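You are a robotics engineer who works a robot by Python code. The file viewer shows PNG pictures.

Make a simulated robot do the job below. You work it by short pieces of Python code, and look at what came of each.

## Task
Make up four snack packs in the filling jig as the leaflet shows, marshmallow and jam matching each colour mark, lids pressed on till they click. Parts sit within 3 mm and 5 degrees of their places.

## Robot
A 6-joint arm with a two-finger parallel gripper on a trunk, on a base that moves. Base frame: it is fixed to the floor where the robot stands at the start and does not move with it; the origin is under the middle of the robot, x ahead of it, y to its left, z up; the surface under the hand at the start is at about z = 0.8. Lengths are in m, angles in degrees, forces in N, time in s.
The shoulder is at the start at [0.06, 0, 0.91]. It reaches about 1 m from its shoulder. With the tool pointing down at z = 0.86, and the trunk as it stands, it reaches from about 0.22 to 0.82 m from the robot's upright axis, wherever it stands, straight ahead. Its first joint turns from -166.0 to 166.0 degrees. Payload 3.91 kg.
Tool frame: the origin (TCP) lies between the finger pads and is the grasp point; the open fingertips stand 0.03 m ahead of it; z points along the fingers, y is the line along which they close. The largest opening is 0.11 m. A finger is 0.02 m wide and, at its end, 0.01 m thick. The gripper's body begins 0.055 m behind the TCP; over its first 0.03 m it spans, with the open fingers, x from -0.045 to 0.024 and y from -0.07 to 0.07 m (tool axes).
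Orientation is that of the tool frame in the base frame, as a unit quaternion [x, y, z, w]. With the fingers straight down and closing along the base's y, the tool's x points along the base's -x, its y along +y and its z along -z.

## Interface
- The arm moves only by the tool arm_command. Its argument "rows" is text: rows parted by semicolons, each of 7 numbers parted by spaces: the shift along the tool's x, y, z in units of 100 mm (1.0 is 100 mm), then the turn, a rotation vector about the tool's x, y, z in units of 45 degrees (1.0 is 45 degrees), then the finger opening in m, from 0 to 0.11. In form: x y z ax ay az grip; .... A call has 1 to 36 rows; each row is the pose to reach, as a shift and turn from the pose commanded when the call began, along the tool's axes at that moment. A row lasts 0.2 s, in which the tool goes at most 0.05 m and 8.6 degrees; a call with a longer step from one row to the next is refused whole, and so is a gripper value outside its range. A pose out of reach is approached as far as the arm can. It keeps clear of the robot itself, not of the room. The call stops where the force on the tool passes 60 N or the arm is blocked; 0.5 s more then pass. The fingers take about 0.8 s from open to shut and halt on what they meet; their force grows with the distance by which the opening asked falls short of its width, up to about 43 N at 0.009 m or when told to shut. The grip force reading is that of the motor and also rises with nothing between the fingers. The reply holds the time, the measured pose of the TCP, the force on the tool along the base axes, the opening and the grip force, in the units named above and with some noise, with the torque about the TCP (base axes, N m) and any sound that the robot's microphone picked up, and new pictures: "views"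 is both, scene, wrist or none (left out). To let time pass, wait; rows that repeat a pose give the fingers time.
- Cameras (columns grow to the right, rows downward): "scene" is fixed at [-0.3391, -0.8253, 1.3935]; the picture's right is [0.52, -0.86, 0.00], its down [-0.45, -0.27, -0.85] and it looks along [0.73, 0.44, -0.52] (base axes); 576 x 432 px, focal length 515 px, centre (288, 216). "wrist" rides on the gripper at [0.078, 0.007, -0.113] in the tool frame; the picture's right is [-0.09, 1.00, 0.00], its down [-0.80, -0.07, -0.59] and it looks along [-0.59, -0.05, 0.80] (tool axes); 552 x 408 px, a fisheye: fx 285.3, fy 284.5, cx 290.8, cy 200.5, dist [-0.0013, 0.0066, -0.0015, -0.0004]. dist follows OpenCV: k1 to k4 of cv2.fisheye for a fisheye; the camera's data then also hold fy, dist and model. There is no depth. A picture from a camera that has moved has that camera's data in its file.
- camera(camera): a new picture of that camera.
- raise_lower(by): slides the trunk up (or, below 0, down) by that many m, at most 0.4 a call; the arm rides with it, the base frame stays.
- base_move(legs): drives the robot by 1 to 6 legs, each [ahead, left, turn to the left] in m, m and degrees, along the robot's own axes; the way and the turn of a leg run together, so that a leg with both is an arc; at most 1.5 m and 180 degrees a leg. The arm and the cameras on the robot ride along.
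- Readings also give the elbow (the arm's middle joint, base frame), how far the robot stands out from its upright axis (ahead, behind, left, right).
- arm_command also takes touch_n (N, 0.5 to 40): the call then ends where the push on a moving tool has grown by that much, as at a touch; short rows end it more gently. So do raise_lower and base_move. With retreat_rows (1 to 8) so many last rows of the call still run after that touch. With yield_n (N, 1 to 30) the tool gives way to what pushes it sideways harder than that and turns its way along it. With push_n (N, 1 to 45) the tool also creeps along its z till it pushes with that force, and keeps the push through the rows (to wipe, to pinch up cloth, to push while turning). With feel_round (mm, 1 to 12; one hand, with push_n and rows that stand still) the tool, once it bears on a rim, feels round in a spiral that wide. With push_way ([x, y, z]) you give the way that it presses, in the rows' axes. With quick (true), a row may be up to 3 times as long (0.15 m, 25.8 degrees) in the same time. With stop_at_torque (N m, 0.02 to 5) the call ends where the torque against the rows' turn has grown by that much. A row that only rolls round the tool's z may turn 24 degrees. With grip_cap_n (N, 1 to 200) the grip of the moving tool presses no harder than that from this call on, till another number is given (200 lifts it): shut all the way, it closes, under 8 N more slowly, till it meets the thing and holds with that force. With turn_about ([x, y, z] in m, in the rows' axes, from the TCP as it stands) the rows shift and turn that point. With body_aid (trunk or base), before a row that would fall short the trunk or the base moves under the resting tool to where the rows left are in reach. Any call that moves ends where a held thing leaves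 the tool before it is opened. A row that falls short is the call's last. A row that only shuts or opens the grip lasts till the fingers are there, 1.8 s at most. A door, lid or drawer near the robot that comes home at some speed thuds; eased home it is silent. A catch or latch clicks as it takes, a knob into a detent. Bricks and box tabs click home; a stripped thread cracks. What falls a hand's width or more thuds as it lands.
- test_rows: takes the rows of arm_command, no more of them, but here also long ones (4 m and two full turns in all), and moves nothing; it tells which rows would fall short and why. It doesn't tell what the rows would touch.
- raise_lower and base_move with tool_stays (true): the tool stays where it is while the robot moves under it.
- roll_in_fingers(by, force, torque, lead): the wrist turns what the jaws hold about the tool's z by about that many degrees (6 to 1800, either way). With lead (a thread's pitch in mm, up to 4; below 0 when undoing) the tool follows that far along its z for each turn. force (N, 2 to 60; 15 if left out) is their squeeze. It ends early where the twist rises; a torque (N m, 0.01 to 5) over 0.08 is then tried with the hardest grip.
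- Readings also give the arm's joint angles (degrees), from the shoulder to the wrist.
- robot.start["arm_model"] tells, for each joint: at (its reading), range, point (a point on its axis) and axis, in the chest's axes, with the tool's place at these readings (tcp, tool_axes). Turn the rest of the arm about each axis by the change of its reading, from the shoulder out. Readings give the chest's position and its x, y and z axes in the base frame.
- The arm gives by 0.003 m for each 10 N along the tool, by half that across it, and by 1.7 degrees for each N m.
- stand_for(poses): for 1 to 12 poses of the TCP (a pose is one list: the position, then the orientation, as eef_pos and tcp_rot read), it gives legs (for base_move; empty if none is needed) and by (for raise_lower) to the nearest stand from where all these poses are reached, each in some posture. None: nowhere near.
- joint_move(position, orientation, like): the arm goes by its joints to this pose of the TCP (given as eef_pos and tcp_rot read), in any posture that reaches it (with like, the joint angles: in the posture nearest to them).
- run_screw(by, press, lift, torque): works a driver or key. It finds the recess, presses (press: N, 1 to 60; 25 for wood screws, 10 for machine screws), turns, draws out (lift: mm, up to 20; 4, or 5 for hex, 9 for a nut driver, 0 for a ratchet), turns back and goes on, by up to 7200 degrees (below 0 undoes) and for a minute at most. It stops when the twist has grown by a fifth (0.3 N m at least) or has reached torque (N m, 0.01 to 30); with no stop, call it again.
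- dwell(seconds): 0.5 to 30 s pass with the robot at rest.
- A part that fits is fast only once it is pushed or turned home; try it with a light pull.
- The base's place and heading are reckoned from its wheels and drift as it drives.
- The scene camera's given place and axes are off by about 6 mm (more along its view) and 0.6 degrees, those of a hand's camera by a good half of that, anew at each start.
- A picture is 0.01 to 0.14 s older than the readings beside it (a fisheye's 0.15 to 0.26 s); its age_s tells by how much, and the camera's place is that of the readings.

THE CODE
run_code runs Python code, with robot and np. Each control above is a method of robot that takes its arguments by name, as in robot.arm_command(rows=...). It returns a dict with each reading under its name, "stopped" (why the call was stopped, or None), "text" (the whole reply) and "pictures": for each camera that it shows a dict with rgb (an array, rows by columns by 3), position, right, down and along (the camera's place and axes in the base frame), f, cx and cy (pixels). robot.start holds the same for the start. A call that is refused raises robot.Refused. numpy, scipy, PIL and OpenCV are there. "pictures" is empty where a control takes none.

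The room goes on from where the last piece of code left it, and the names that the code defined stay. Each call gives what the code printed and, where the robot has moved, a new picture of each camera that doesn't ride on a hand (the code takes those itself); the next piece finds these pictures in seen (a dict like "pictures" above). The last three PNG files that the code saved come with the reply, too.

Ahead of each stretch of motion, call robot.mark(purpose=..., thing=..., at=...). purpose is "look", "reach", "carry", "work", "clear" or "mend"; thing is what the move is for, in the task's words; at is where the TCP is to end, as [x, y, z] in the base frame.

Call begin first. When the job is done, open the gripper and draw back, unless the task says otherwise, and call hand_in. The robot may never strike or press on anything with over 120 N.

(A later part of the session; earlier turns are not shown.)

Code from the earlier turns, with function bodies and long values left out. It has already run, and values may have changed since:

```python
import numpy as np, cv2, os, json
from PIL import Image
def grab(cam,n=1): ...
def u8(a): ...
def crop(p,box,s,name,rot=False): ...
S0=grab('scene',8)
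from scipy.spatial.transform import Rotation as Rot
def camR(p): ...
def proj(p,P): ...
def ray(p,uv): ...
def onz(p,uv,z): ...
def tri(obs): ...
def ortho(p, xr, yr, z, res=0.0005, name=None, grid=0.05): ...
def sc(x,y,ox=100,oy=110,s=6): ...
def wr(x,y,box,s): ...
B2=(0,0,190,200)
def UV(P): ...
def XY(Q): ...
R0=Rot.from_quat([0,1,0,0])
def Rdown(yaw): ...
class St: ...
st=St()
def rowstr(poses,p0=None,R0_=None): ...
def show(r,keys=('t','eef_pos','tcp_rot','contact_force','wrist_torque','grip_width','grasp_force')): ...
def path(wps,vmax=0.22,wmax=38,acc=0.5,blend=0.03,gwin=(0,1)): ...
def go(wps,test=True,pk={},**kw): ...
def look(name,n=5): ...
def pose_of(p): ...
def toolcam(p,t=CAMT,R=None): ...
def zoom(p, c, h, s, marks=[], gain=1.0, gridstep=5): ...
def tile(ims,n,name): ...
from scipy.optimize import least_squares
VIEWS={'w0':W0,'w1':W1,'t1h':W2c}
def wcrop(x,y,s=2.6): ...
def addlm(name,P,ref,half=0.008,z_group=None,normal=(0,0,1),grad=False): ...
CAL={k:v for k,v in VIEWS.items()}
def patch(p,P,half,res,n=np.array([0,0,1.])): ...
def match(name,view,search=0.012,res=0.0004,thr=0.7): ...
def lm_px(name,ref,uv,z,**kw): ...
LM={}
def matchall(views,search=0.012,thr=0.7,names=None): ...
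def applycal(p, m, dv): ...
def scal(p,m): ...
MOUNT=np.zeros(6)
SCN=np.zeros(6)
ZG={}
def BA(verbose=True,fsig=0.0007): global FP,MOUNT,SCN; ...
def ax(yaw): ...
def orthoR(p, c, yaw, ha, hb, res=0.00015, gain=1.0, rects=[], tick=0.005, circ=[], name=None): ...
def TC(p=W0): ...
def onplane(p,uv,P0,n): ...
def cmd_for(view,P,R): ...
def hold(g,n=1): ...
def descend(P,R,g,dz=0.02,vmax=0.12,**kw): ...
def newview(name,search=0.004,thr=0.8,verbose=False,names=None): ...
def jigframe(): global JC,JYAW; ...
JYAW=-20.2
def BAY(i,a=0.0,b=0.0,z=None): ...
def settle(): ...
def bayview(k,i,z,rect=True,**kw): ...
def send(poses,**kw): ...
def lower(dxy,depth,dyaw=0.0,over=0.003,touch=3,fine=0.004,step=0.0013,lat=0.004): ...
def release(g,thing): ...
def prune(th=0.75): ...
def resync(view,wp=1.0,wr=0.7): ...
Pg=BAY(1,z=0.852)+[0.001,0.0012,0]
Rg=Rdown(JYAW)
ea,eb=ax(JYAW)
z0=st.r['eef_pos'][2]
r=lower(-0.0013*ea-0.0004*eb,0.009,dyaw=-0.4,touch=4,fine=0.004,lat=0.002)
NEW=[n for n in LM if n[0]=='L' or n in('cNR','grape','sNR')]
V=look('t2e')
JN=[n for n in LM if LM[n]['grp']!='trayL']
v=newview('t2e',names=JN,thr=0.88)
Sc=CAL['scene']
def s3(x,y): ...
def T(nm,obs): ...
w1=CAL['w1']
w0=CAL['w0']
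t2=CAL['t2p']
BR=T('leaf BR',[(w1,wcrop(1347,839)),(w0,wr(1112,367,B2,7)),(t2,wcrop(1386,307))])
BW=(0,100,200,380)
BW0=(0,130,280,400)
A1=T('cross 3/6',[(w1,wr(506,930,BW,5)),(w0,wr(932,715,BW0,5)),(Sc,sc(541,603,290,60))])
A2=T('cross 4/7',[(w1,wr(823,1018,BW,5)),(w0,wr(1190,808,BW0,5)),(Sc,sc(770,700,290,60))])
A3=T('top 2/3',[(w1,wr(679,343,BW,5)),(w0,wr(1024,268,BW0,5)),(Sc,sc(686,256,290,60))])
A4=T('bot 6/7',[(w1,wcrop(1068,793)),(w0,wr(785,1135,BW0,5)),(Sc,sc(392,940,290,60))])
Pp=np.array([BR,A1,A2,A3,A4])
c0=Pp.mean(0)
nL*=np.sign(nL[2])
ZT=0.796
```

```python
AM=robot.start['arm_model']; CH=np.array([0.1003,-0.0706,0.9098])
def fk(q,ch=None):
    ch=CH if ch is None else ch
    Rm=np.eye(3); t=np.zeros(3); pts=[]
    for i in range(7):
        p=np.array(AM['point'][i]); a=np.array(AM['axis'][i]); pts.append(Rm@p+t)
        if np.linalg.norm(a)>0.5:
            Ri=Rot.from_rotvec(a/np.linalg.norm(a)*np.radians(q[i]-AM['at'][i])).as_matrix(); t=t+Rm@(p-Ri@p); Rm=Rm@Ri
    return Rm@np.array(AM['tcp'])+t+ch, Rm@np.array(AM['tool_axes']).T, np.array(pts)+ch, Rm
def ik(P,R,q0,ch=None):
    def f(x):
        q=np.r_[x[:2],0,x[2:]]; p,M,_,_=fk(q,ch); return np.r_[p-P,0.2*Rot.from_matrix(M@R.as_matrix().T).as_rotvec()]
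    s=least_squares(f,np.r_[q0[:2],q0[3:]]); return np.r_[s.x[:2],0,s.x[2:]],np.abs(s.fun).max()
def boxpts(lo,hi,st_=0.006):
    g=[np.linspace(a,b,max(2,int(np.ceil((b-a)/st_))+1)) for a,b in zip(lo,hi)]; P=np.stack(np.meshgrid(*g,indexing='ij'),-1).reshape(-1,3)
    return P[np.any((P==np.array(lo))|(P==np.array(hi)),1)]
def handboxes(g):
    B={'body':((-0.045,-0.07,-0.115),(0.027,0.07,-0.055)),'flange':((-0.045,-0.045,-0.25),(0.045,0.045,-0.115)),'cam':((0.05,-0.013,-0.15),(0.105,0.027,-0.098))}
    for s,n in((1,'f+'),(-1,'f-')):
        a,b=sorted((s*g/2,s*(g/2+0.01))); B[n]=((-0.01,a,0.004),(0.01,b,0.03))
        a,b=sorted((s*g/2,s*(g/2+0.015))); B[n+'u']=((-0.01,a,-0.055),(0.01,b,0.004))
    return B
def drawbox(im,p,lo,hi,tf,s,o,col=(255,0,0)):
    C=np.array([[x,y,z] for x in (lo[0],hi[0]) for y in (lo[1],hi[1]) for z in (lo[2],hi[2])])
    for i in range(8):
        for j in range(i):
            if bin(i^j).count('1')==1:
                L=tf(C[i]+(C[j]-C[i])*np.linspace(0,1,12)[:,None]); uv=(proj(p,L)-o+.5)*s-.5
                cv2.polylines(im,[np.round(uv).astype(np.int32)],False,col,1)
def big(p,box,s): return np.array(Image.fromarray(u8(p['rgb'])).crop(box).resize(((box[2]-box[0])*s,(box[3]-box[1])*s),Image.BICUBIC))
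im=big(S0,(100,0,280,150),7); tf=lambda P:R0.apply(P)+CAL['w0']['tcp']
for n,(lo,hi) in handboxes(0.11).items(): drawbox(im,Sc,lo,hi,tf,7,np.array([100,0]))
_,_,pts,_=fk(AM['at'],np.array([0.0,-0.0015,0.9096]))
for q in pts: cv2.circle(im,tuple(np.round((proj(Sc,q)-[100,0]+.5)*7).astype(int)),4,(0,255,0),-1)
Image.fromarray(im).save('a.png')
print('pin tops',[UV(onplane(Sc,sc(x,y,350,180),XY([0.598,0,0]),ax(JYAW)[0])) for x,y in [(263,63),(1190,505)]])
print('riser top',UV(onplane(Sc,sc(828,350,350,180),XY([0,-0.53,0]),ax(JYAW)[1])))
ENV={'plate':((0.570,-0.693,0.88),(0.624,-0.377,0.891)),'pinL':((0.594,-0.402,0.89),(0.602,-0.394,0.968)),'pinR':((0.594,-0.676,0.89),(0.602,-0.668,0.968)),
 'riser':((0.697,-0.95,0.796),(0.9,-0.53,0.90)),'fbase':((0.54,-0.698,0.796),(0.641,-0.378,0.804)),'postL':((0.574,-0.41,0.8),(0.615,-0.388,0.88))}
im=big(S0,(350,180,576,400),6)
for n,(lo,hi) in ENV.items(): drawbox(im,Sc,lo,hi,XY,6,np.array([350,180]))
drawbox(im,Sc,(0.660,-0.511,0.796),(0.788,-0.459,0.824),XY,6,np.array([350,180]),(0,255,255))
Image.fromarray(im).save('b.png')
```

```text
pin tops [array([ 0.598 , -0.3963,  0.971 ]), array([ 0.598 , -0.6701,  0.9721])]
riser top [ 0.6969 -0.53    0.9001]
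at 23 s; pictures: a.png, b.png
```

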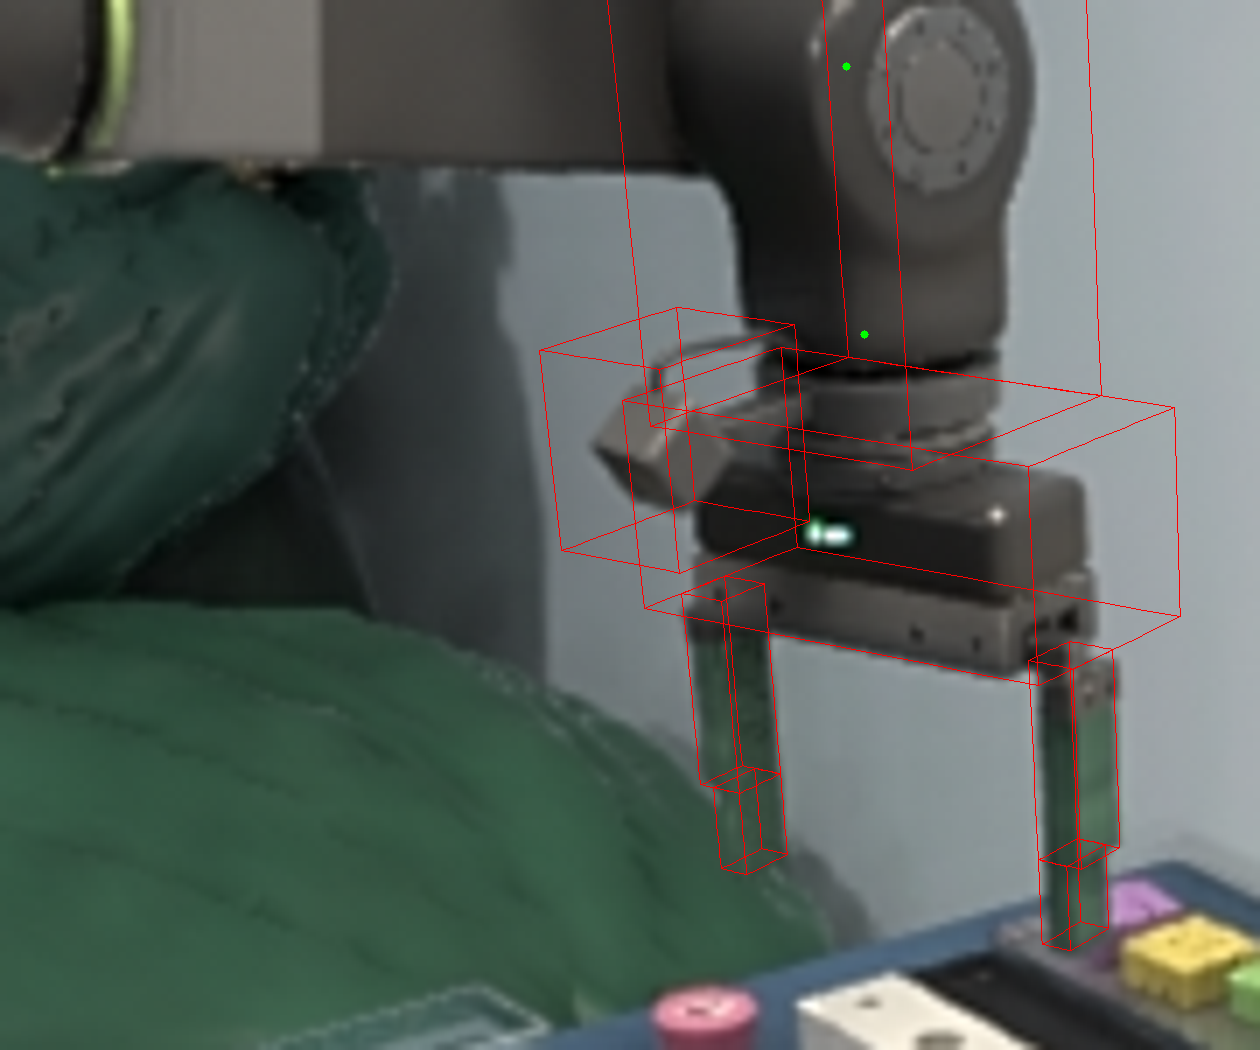

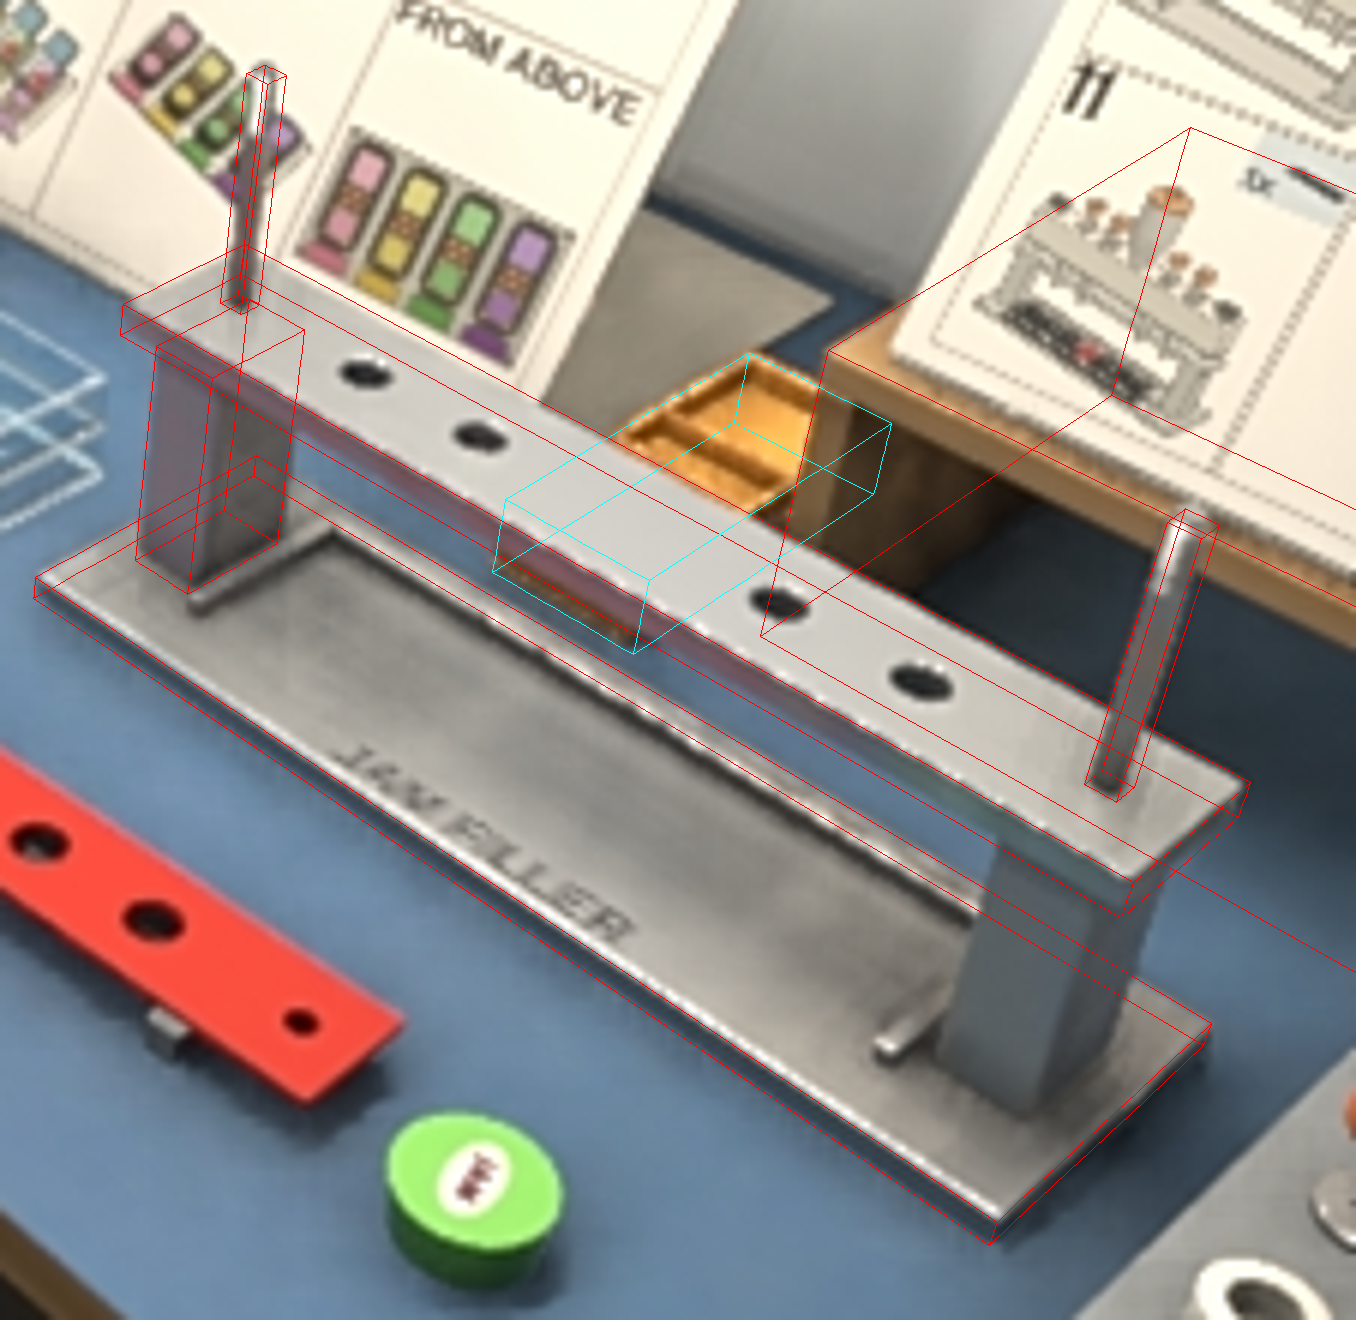

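```python
ENV['pinL']=((0.593,-0.402,0.89),(0.603,-0.392,0.973)); ENV['pinR']=((0.593,-0.676,0.89),(0.603,-0.666,0.973))
ENV['block']=((0.625,-0.065,0.796),(0.668,0.29,0.841))
LEAF={'leaf':(0.684,0.80,0.557,1.064,-0.441,-0.021),'leaf2':(0.708,0.90,0.557,1.25,-1.0,-0.54)}
def envdist(Q):
    out={}
    for n,(lo,hi) in ENV.items():
        d=np.maximum(np.array(lo)-Q,Q-np.array(hi)); out[n]=np.linalg.norm(np.maximum(d,0),axis=1)+np.minimum(d.max(1),0)
    for n,(u0,z0,k,zt,v0,v1) in LEAF.items():
        c=np.hypot(1,k); s=((Q[:,0]-u0)*k+(Q[:,2]-z0))/c; t=((Q[:,0]-u0)-(Q[:,2]-z0)*k)/c
        d=np.stack([np.maximum(-s,s-(zt-z0)*c),np.maximum(v0-Q[:,1],Q[:,1]-v1),np.maximum(-t,t-0.004)],1); out[n]=np.linalg.norm(np.maximum(d,0),axis=1)+np.minimum(d.max(1),0)
    return out
_hp={}
def clear(P,R,g,held=None,q0=None):
    key=round(g,3)
    if key not in _hp:
        _hp[key]={n:boxpts(*b,0.004) for n,b in handboxes(key).items()}
        a=np.linspace(0,2*np.pi,40); _hp[key]['flange']=np.array([[0.045*np.cos(t),0.045*np.sin(t),z] for t in a for z in np.arange(-0.25,-0.114,0.009)])
    parts={n:(R.apply(p)+P,0) for n,p in _hp[key].items()}
    if held is not None: parts['held']=(R.apply(boxpts(*held,0.004))+P,0)
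    q,err=ik(P,R,st.r['joint angles'] if q0 is None else q0); _,_,pts,_=fk(q)
    parts['fore']=(pts[4]+(pts[5]-pts[4])*np.linspace(-0.3,1,30)[:,None],0.05)
    res=[]
    for n,(X,rad) in parts.items():
        for e,d in envdist(UV(X)).items(): res.append((round(float(d.min()-rad)*1e3),n,e))
    return sorted(res),q
def pathclear(poses,held=None,n=4):
    best={}; q=None
    for i,(P,R,g) in enumerate(poses):
        res,q=clear(P,R,max(g,0.0),held,q)
        for d,a,e in res[:6]:
            if d<best.get((a,e),(1e9,))[0]: best[(a,e)]=(d,i)
    print('clearance mm:',sorted((d,k,i) for k,(d,i) in best.items())[:n+2]); return min(d for d,i in best.values())
RS=Rdown(JYAW-90)
for u,v,z,g in [(0.6975,-0.478,0.833,0.083),(0.721,-0.478,0.833,0.04),(0.71,-0.478,0.833,0.04),(0.6975,-0.478,0.847,0.083),(0.69,-0.43,1.0,0.085)]:
    res,q=clear(XY([u,v,z]),RS,g); print(u,v,z,res[:6],np.round(q))
print(UV(st.p))
```

```text
0.6975 -0.478 0.833 [(3, 'body', 'plate'), (5, 'f-', 'fbase'), (7, 'body', 'riser'), (10, 'body', 'leaf'), (17, 'body', 'leaf2'), (17, 'f-u', 'plate')] [57. 62.  0. 39. -0. 79. 54.]
0.721 -0.478 0.833 [(7, 'body', 'riser'), (8, 'cam', 'leaf'), (10, 'body', 'leaf'), (13, 'flange', 'leaf'), (17, 'body', 'leaf2'), (18, 'flange', 'leaf2')] [56. 65.  0. 34. -0. 82. 55.]
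0.71 -0.478 0.833 [(7, 'body', 'riser'), (10, 'body', 'leaf'), (16, 'body', 'plate'), (17, 'body', 'leaf2'), (17, 'cam', 'leaf'), (20, 'flange', 'leaf')] [56. 63.  0. 36. -0. 80. 54.]
0.6975 -0.478 0.847 [(7, 'body', 'riser'), (10, 'body', 'leaf'), (12, 'body', 'plate'), (14, 'f-', 'fbase'), (17, 'body', 'leaf2'), (17, 'f-u', 'plate')] [57. 61.  0. 39. -0. 80. 54.]
0.69 -0.43 1.0 [(32, 'f+', 'leaf'), (39, 'f-', 'pinL'), (40, 'f+u', 'leaf'), (42, 'f-u', 'pinL'), (58, 'body', 'leaf'), (72, 'body', 'leaf2')] [54. 50.  0. 35. -0. 95. 57.]
[0.4857 0.0647 0.8451]
at 23 s; pictures: none, as the robot has not moved
```

```python
def U(u,v,z): return XY([u,v,z])
def setg(ps,g0,g1,after_z=None,after_i=None):
    out=[]; sw=False
    for i,(p,R,g) in enumerate(ps):
        if (after_z is not None and p[2]>=after_z) or (after_i is not None and i>=after_i): sw=True
        out.append((p,R,g1 if sw else g0))
    return out
def check(ps,held=None):
    t=robot.test_rows(rows=rowstr(ps))['text']; m=pathclear(ps,held)
    if 'every row is in reach' not in t: raise ValueError(t)
    return m
resync('t2e',1.0,0.5)
ps=path([(st.p+[0,0,0.05],st.R,0.064),(U(0.64,-0.27,1.0),Rdown(JYAW-68),0.064),(U(0.695,-0.43,1.0),RS,0.04)],vmax=0.22,wmax=40,acc=0.4,blend=0.06)
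ps=hold(0.064)+setg(ps,0.064,0.04,after_z=0.90); print(len(ps))
assert check(ps)>20
robot.mark(purpose='reach',thing='tray (top of the right stack)',at=U(0.721,-0.48,0.847).tolist())
send(ps); settle()
V=look('r0',8); CAL['r0']=applycal(V,MOUNT,np.zeros(6))
crop(V,(0,0,552,408),2.6,'a.png',True)
```

```text
18
clearance mm: [(43, ('f-', 'pinL'), 14), (45, ('f-u', 'pinL'), 14), (47, ('f+', 'leaf'), 17), (53, ('body', 'leaf'), 17), (55, ('f+u', 'leaf'), 17), (70, ('body', 'leaf2'), 17)]
stopped: None | t=28.0 eef_pos=[0.5058, -0.6442, 0.9981] tcp_rot=[0.819, 0.573, 0.003, -0.002] contact_force=[-0.4, -0.7, -0.3] wrist_torque=[0.01, 0.01, 0.04] grip_width=0.0401 grasp_force=0.0
    ["joints allow a turn about the tool's z of: [110.0, -230.0]"]
    cmd [ 0.5038 -0.6435  1.    ] meas-cmd mm [ 2.  -0.7 -1.9] rot err [ 0.38 -0.15  0.16]
stopped: None | t=28.5 eef_pos=[0.5059, -0.6442, 0.998] tcp_rot=[0.819, 0.573, 0.003, -0.002] contact_force=[-0.1, 0.2, 0.2] wrist_torque=[-0.02, 0.01, -0.01] grip_width=0.0401 grasp_force=0.0
    ['mean force: [0.19, -0.17, 0.17]']
r0 cam-derived tcp - cmd (mm) [ 0.  -1.4 -1.7]
at 29 s; pictures: scene, a.png
```

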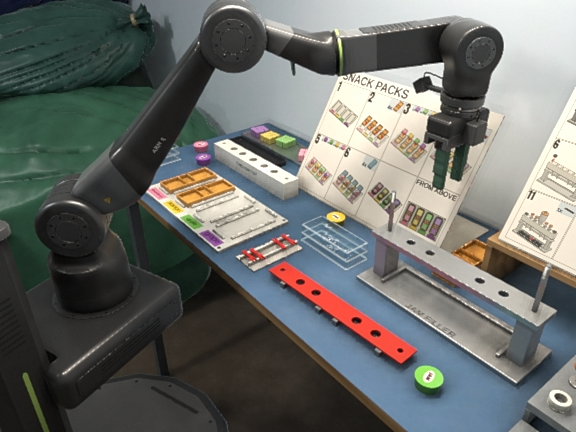

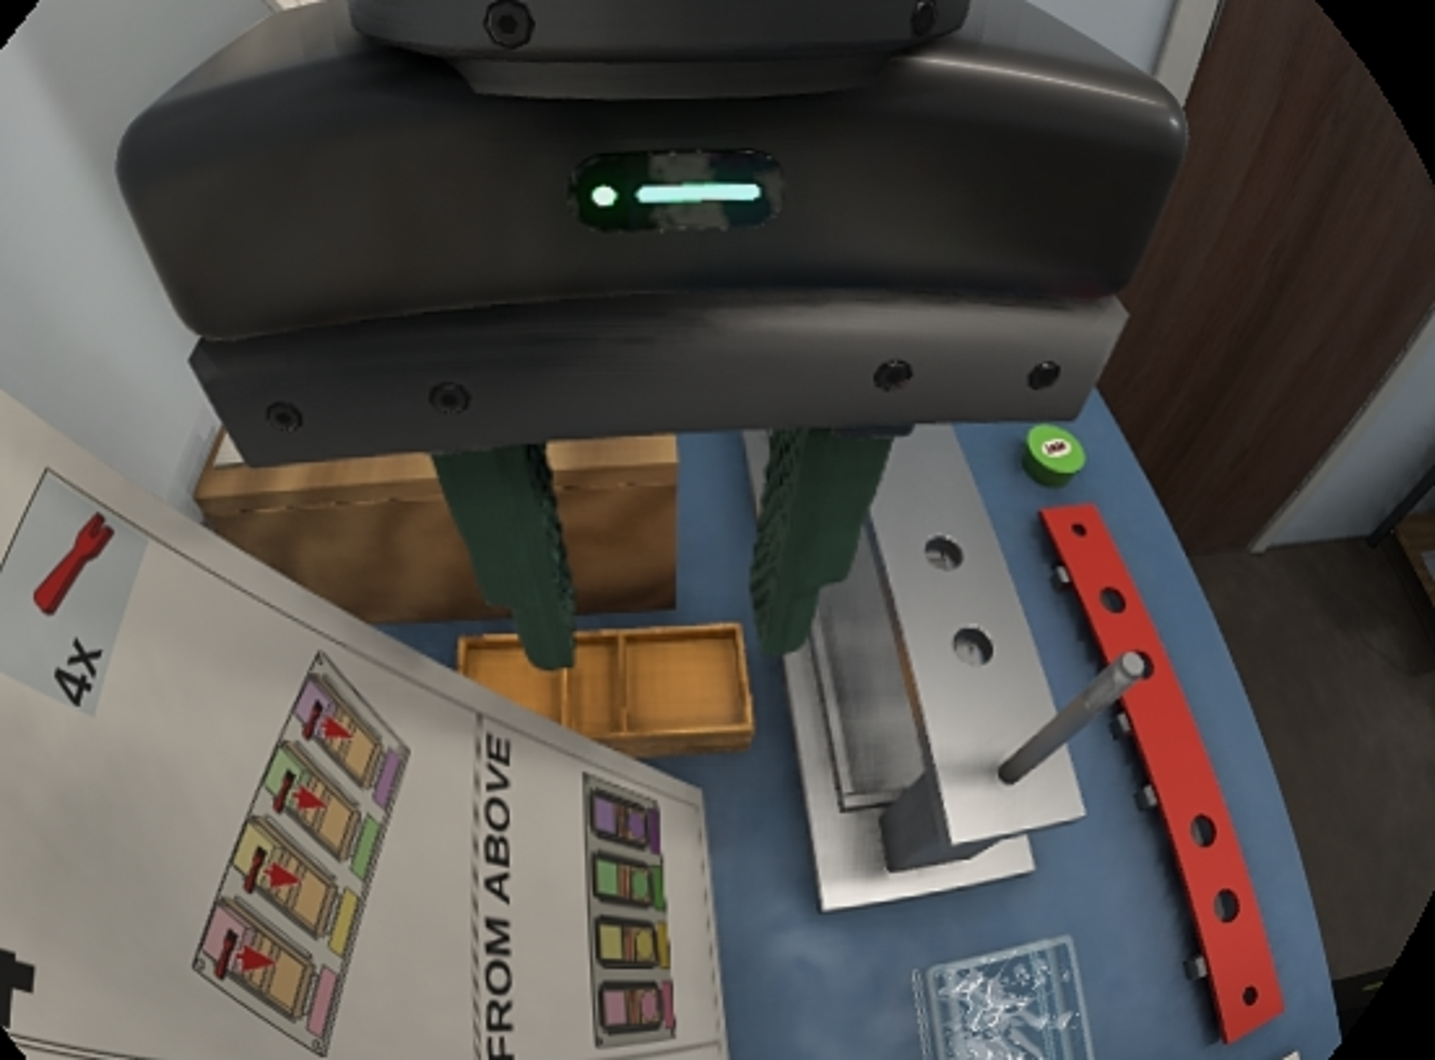

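```python
def leafview(p,v0,v1,s0,s1,res=0.0001,gain=1.3):
    k=0.557; c=np.hypot(1,k); S=np.arange(s1,s0,-res); Vv=np.arange(v1,v0,-res)
    Q=np.stack(np.broadcast_arrays(0.6845+S[:,None]*k/c,Vv[None,:],0.80+S[:,None]/c),-1); uv=proj(p,XY(Q)).astype(np.float32)
    return u8(cv2.remap(p['rgb'].astype(np.float32),uv[...,0],uv[...,1],cv2.INTER_CUBIC)*gain)
Image.fromarray(leafview(CAL['r0'],-0.44,-0.32,0.15,0.275)).save('a.png')
Image.fromarray(leafview(CAL['r0'],-0.44,-0.32,0.02,0.11)).save('b.png')
tile([orthoR(CAL[k],U(0.724,-0.485,0.824),JYAW,0.085,0.06,res=0.0002,gain=1.3,rects=[(64e-3,-64e-3,26e-3,-26e-3)]) for k in ('r0','scene','w1')],3,'c.png')
```

```text
at 29 s; pictures: a.png, b.png, c.png
```

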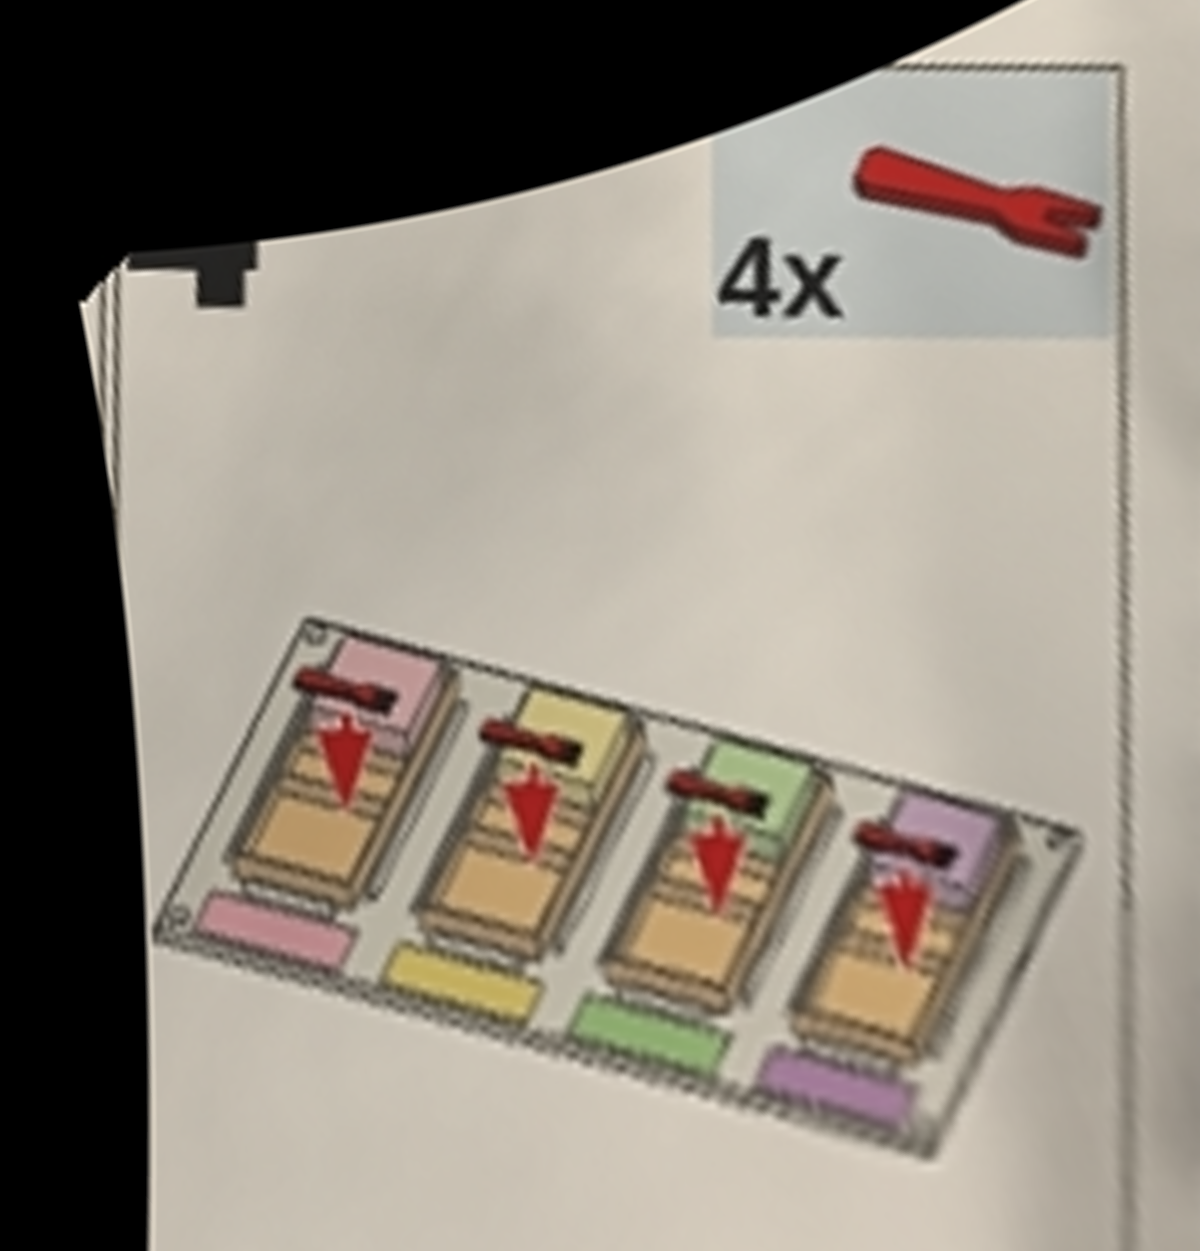

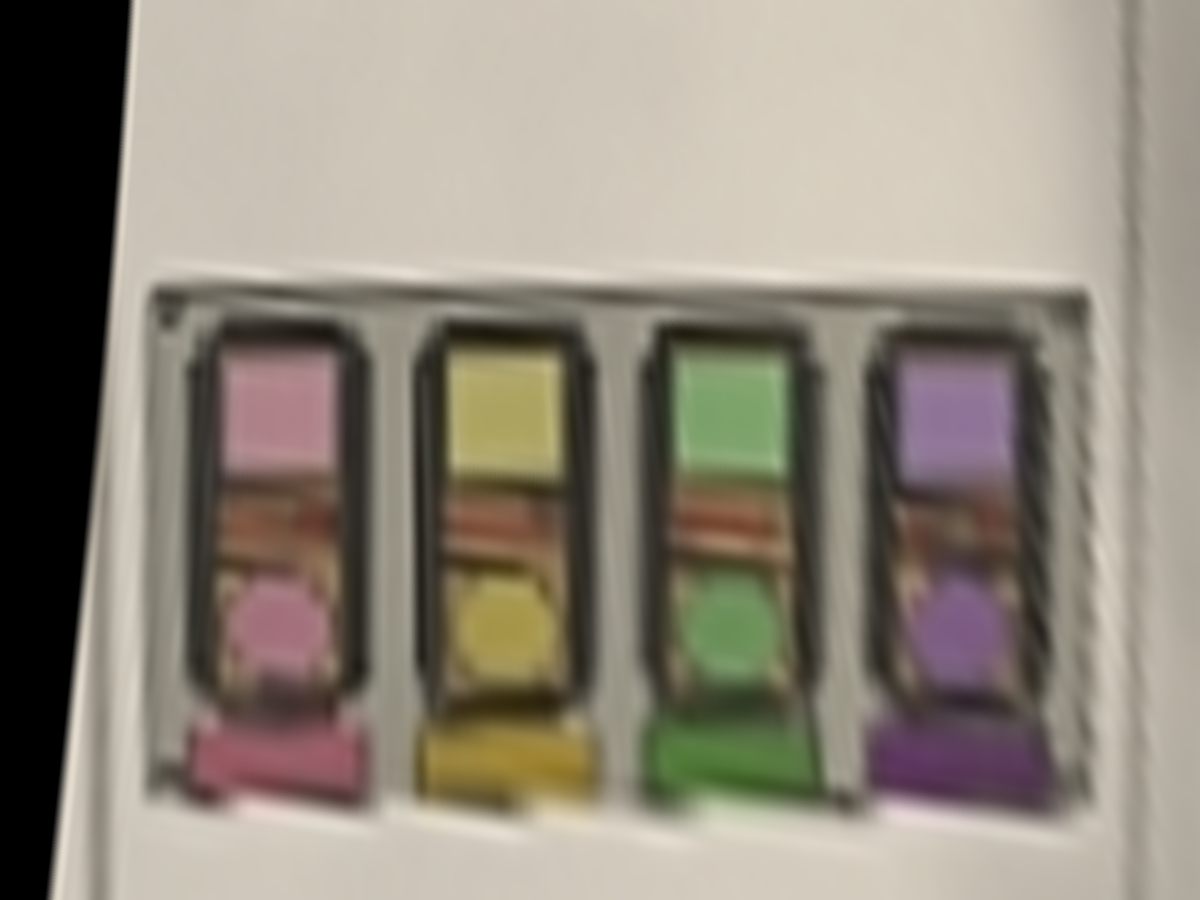

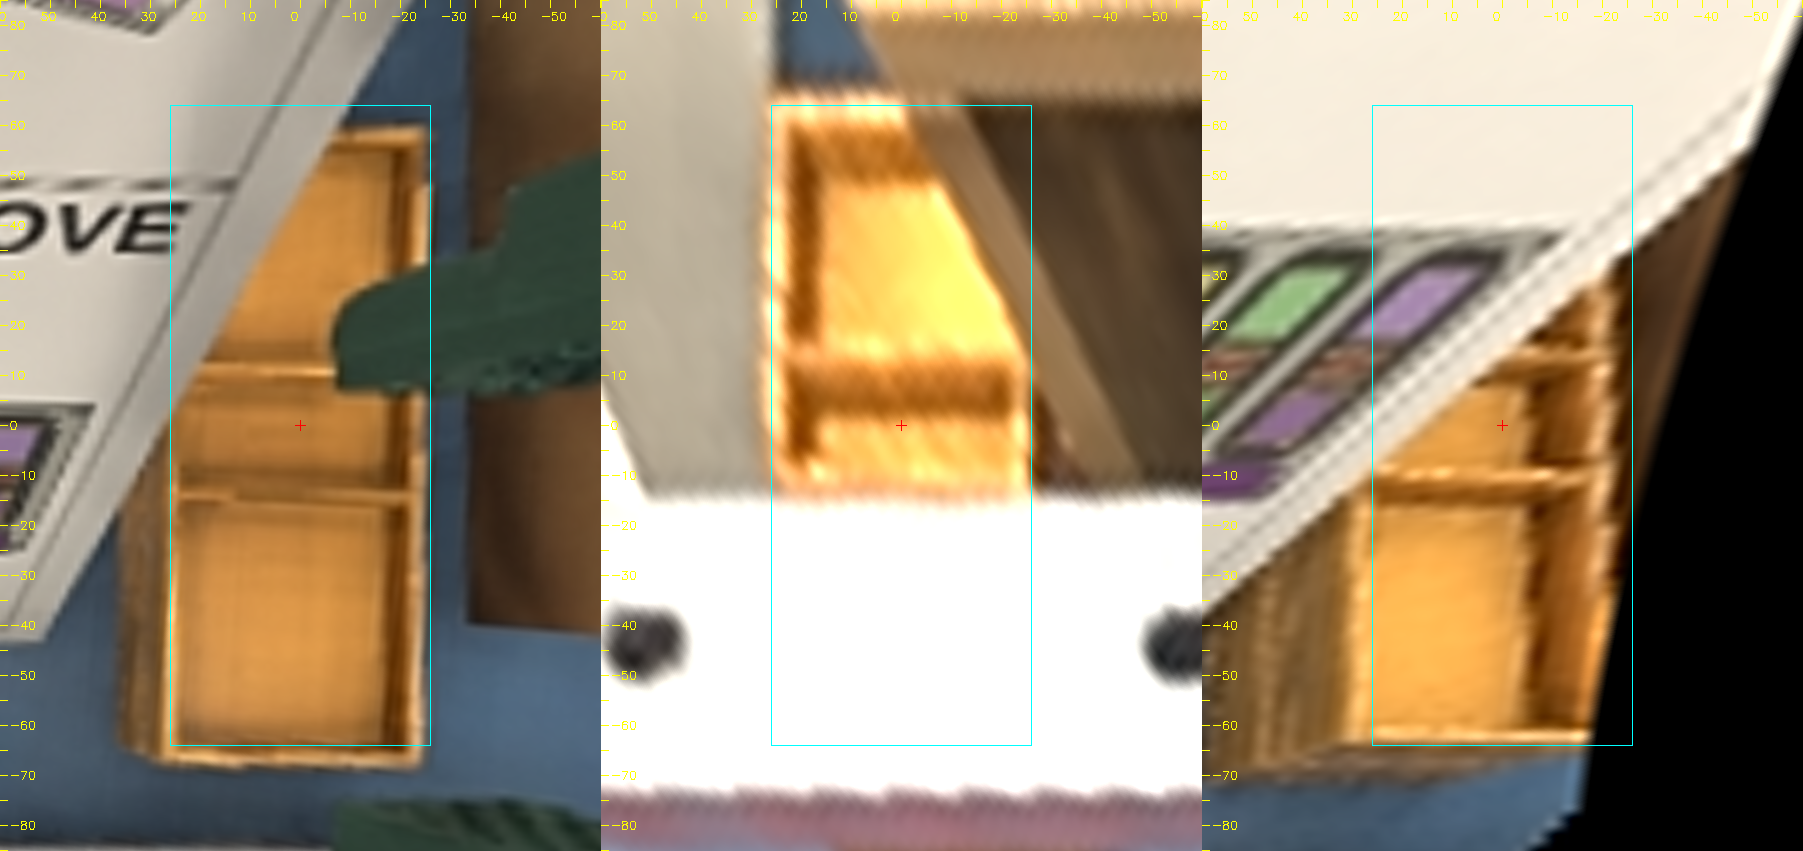

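```python
r0=CAL['r0']; ea,eb=ax(JYAW)
print('riser bottom front',UV(onz(r0,wcrop(676,609),0.796)),'bottom far',UV(onz(r0,wcrop(420,621),0.796)))
for nm,uv in [('top front',wcrop(678,462)),('top far',wcrop(196,500)),('top mid',wcrop(400,478))]:
    print(nm,UV(onplane(r0,uv,U(0,-0.535,0),eb)))
T('riser top corner',[(r0,wcrop(678,462)),(Sc,sc(828,350,350,180))])
T('leaf BR',[(r0,wcrop(703,791)),(w1,wcrop(1347,839)),(t2,wcrop(1386,307))])
T('leaf cell corner TR',[(r0,wcrop(48,469)),(Sc,sc(1208,418,290,60))])
T('leaf cell mid R',[(r0,wcrop(479,715)),(Sc,sc(1022,808,290,60))])
T('pin top',[(r0,wcrop(1133,665)),(Sc,sc(263,68,350,180))])
T('plate NL',[(r0,wcrop(1084,816)),(Sc,sc(130,305,350,180))])
T('plate hole',[(r0,wcrop(972,646)),(Sc,sc(366,373,350,180))])
T('green jam',[(r0,wcrop(1055,447)),(Sc,sc(474,1180,350,180))])
T('tray FR',[(r0,wcrop(459,638)),(Sc,sc(750,355,350,180))]);
print('plate FL',UV(onz(r0,wcrop(951,845),0.89)),'leaf edge',[UV(onplane(r0,wcrop(x,y),c0,nL)) for x,y in [(703,791),(400,638),(100,460)]])
S2=grab('scene',6); S2c=scal(S2,SCN)
im=big(S2,(390,50,530,220),7); tf=lambda P:P@r0['Rt'].T+r0['tcp']
for n,(lo,hi) in handboxes(0.04).items():
    if n!='flange': drawbox(im,S2c,lo,hi,tf,7,np.array([390,50]))
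Image.fromarray(im).save('a.png')
```

```text
riser bottom front [ 0.6826 -0.5353  0.796 ] bottom far [ 0.8133 -0.5364  0.796 ]
top front [ 0.6829 -0.535   0.9056]
top far [ 0.8869 -0.535   0.9049]
top mid [ 0.7902 -0.535   0.9071]
riser top corner uv [ 0.6839 -0.535   0.9074] [[1.1, 1.2], [-0.9, 0.4]]
leaf BR uv [ 0.6825 -0.437   0.8029] [[3.1, -1.8], [-0.1, -1.2], [-1.1, -0.3]]
leaf cell corner TR uv [ 0.8132 -0.4308  1.0366] [[1.3, 1.4], [-0.4, 0.5]]
leaf cell mid R uv [ 0.7489 -0.4307  0.9242] [[1.7, 1.8], [-1.0, 0.3]]
pin top uv [ 0.5876 -0.4041  0.9764] [[0.6, 0.5], [-0.3, -0.0]]
plate NL uv [ 0.5634 -0.3848  0.8974] [[0.3, 0.3], [-0.2, -0.0]]
plate hole uv [ 0.588 -0.452  0.898] [[0.6, 0.6], [-0.5, -0.0]]
green jam uv [ 0.4435 -0.6168  0.8158] [[0.3, 0.3], [-0.5, 0.0]]
tray FR uv [ 0.7652 -0.4833  0.8517] [[-8.9, -9.0], [6.8, -2.8]]
plate FL [ 0.6092 -0.3857  0.89  ] leaf edge [array([ 0.6777, -0.4436,  0.7865]), array([ 0.7659, -0.4437,  0.9446]), array([ 0.811 , -0.4416,  1.0254])]
at 29 s; pictures: a.png
```

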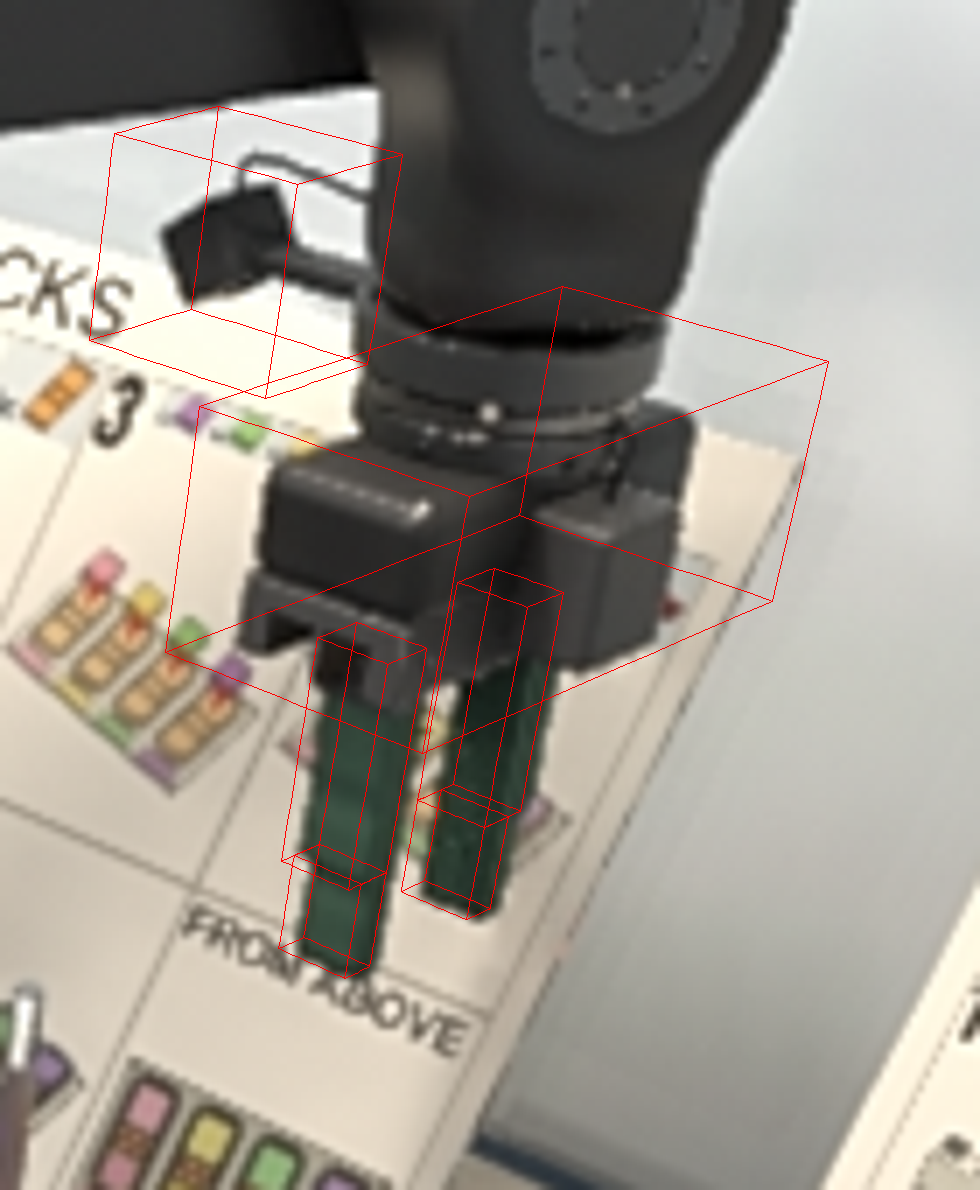

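```python
ENV.update({'plate':((0.56,-0.70,0.885),(0.616,-0.383,0.899)),'pinL':((0.583,-0.409,0.89),(0.594,-0.398,0.978)),'pinR':((0.583,-0.68,0.89),(0.594,-0.67,0.978)),'riser':((0.682,-0.95,0.796),(0.9,-0.5345,0.908))})
LEAF={'leaf':(0.680,0.80,0.557,1.066,-0.442,-0.021),'leaf2':(0.692,0.907,0.557,1.25,-1.0,-0.544)}
def handboxes(g):
    B={'body':((-0.025,-0.07,-0.10),(0.025,0.07,-0.055)),'bump':((-0.046,-0.025,-0.105),(-0.025,0.025,-0.055)),'flange':((-0.045,-0.045,-0.25),(0.045,0.045,-0.115)),'cam':((0.05,-0.013,-0.15),(0.108,0.023,-0.103))}
    for s,n in((1,'f+'),(-1,'f-')):
        a,b=sorted((s*g/2,s*(g/2+0.01))); B[n]=((-0.01,a,0.004),(0.01,b,0.03))
        a,b=sorted((s*g/2,s*(g/2+0.015))); B[n+'u']=((-0.01,a,-0.055),(0.01,b,0.004))
    return B
_hp={}
resync('r0',1.0,1.0)
T3=U(0.7224,-0.4835,0.824); R3=Rdown(JYAW-90-0.4)
Pg=U(0.7224,-0.4800,0.8485)
ps=path([(U(0.714,-0.480,0.955),R3,0.04),(U(0.7224,-0.480,0.90),R3,0.04),(Pg,R3,0.04)],vmax=0.10,acc=0.25,blend=0.025); print(len(ps))
assert check(ps)>6
send(ps,touch_n=None) if False else send(ps)
V=look('r1'); CAL['r1']=applycal(V,MOUNT,np.zeros(6))
crop(V,(0,0,552,408),2.6,'a.png',True)
orthoR(CAL['r1'],U(0.7197,-0.4835,0.824),JYAW-0.4,0.08,0.05,gain=1.2,rects=[(64e-3,-64e-3,26e-3,-26e-3)],name='b.png');
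```

```text
11
clearance mm: [(8, ('bump', 'riser'), 9), (13, ('body', 'leaf'), 4), (16, ('cam', 'leaf'), 10), (16, ('flange', 'leaf'), 10), (18, ('bump', 'leaf2'), 5), (19, ('flange', 'leaf2'), 9)]
stopped: None | t=31.0 eef_pos=[0.5155, -0.701, 0.8485] tcp_rot=[0.821, 0.57, 0.001, 0.0] contact_force=[-0.4, 0.7, 0.2] wrist_torque=[-0.02, 0.0, -0.01] grip_width=0.0401 grasp_force=0.0
    ["joints allow a turn about the tool's z of: [110.0, -220.0]"]
    cmd [ 0.5122 -0.6999  0.8485] meas-cmd mm [ 3.3 -1.1  0. ] rot err [ 0.07 -0.09  0.14]
r1 cam-derived tcp - cmd (mm) [1.2 0.3 0.8]
at 31 s; pictures: scene, a.png, b.png
```

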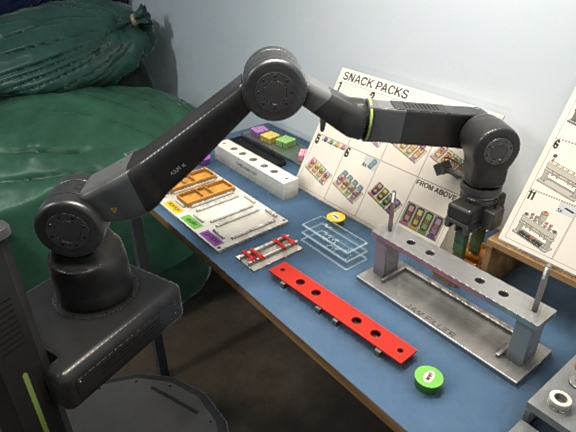

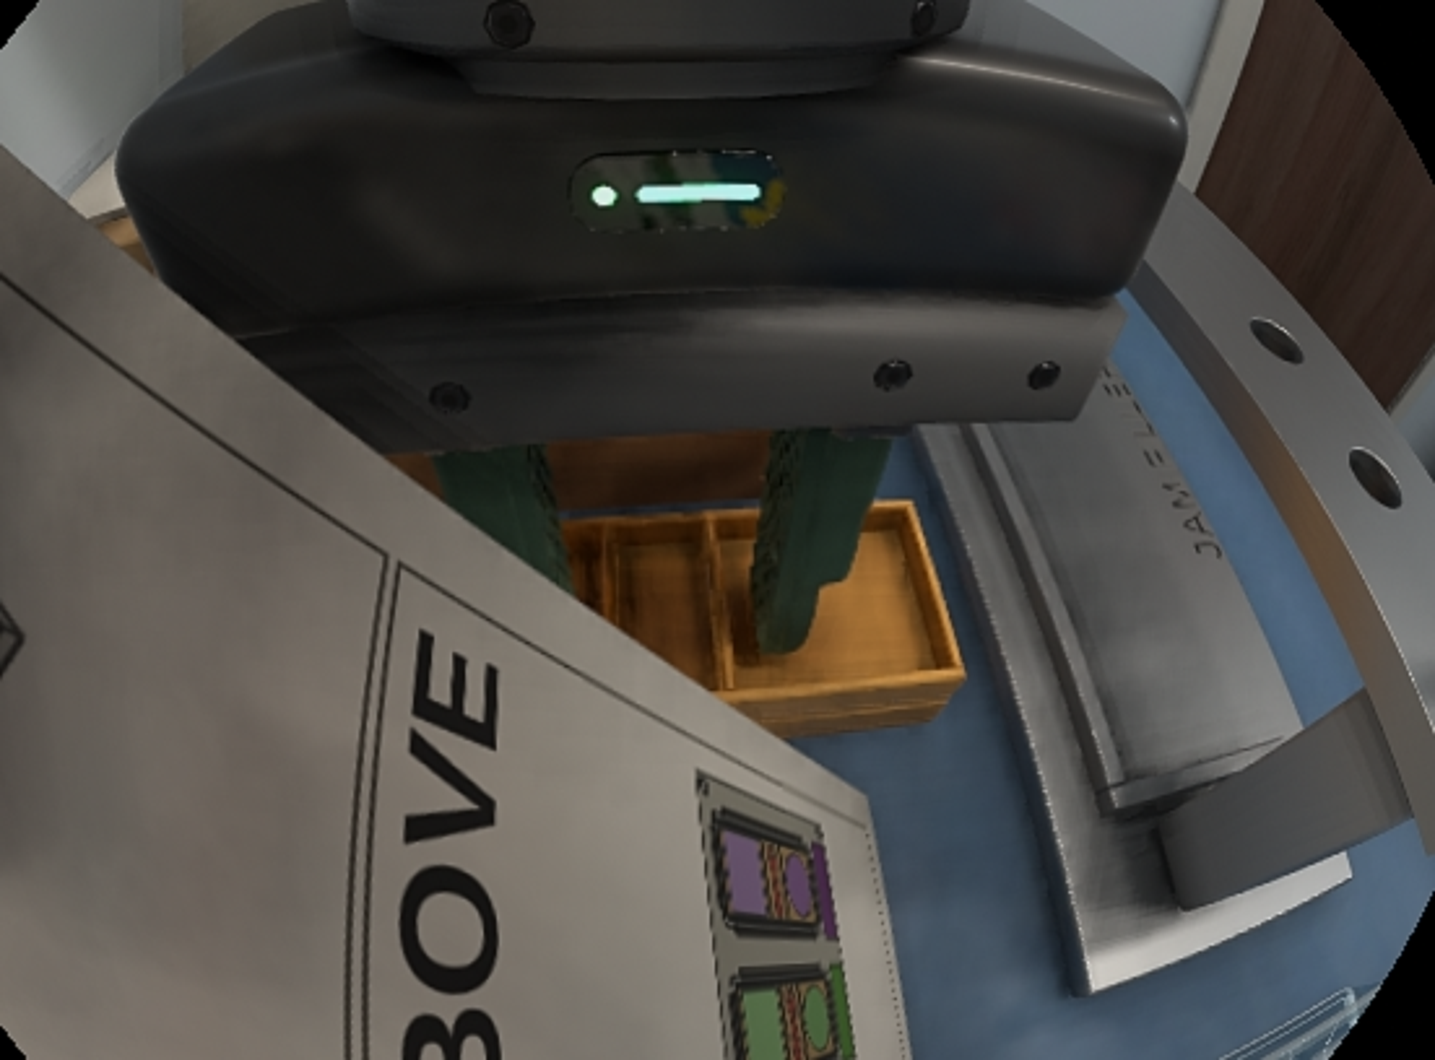

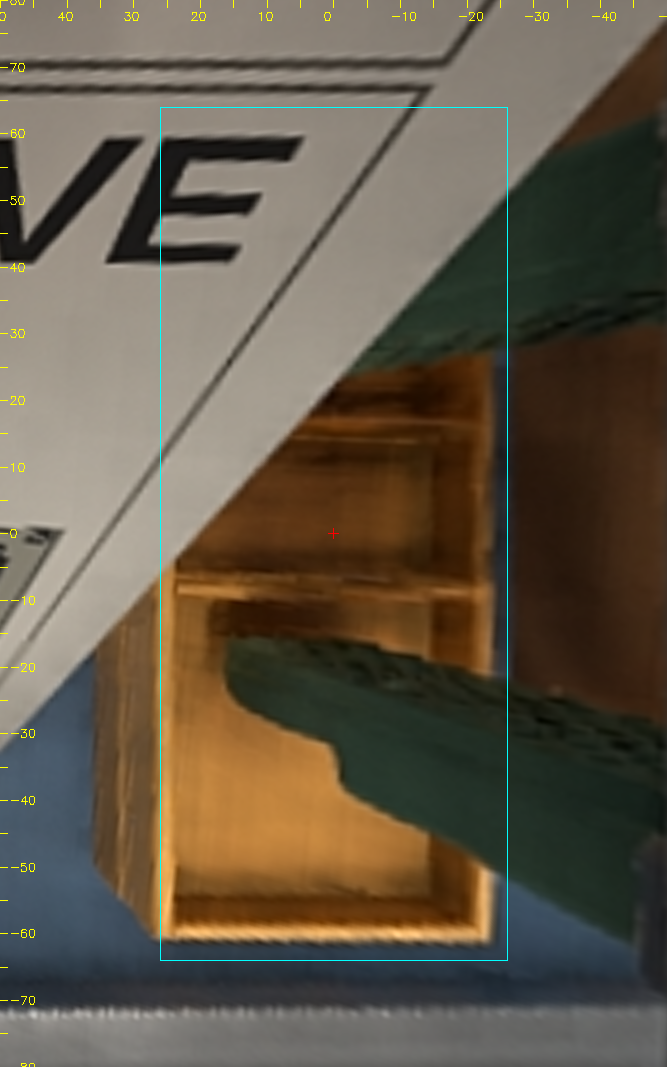

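```python
settle(); V=look('r1'); CAL['r1']=applycal(V,MOUNT,np.zeros(6)); print(UV(CAL['r1']['tcp']))
tile([orthoR(CAL['r1'],U(0.7197,-0.4835,z),JYAW-0.4,0.07,0.04,res=0.00012,gain=1.3,rects=[(64e-3,-64e-3,26e-3,-26e-3)]) for z in (0.824,0.820)],2,'b.png');
```

```text
stopped: None | t=31.5 eef_pos=[0.5154, -0.701, 0.8488] tcp_rot=[0.821, 0.57, 0.002, 0.001] contact_force=[0.1, -0.7, -0.6] wrist_torque=[0.01, 0.02, 0.01] grip_width=0.0401 grasp_force=0.1
    ['mean force: [0.14, 0.28, -0.26]']
r1 cam-derived tcp - cmd (mm) [1.1 0.3 1.2]
[ 0.7236 -0.4792  0.8496]
at 32 s; pictures: scene, b.png
```

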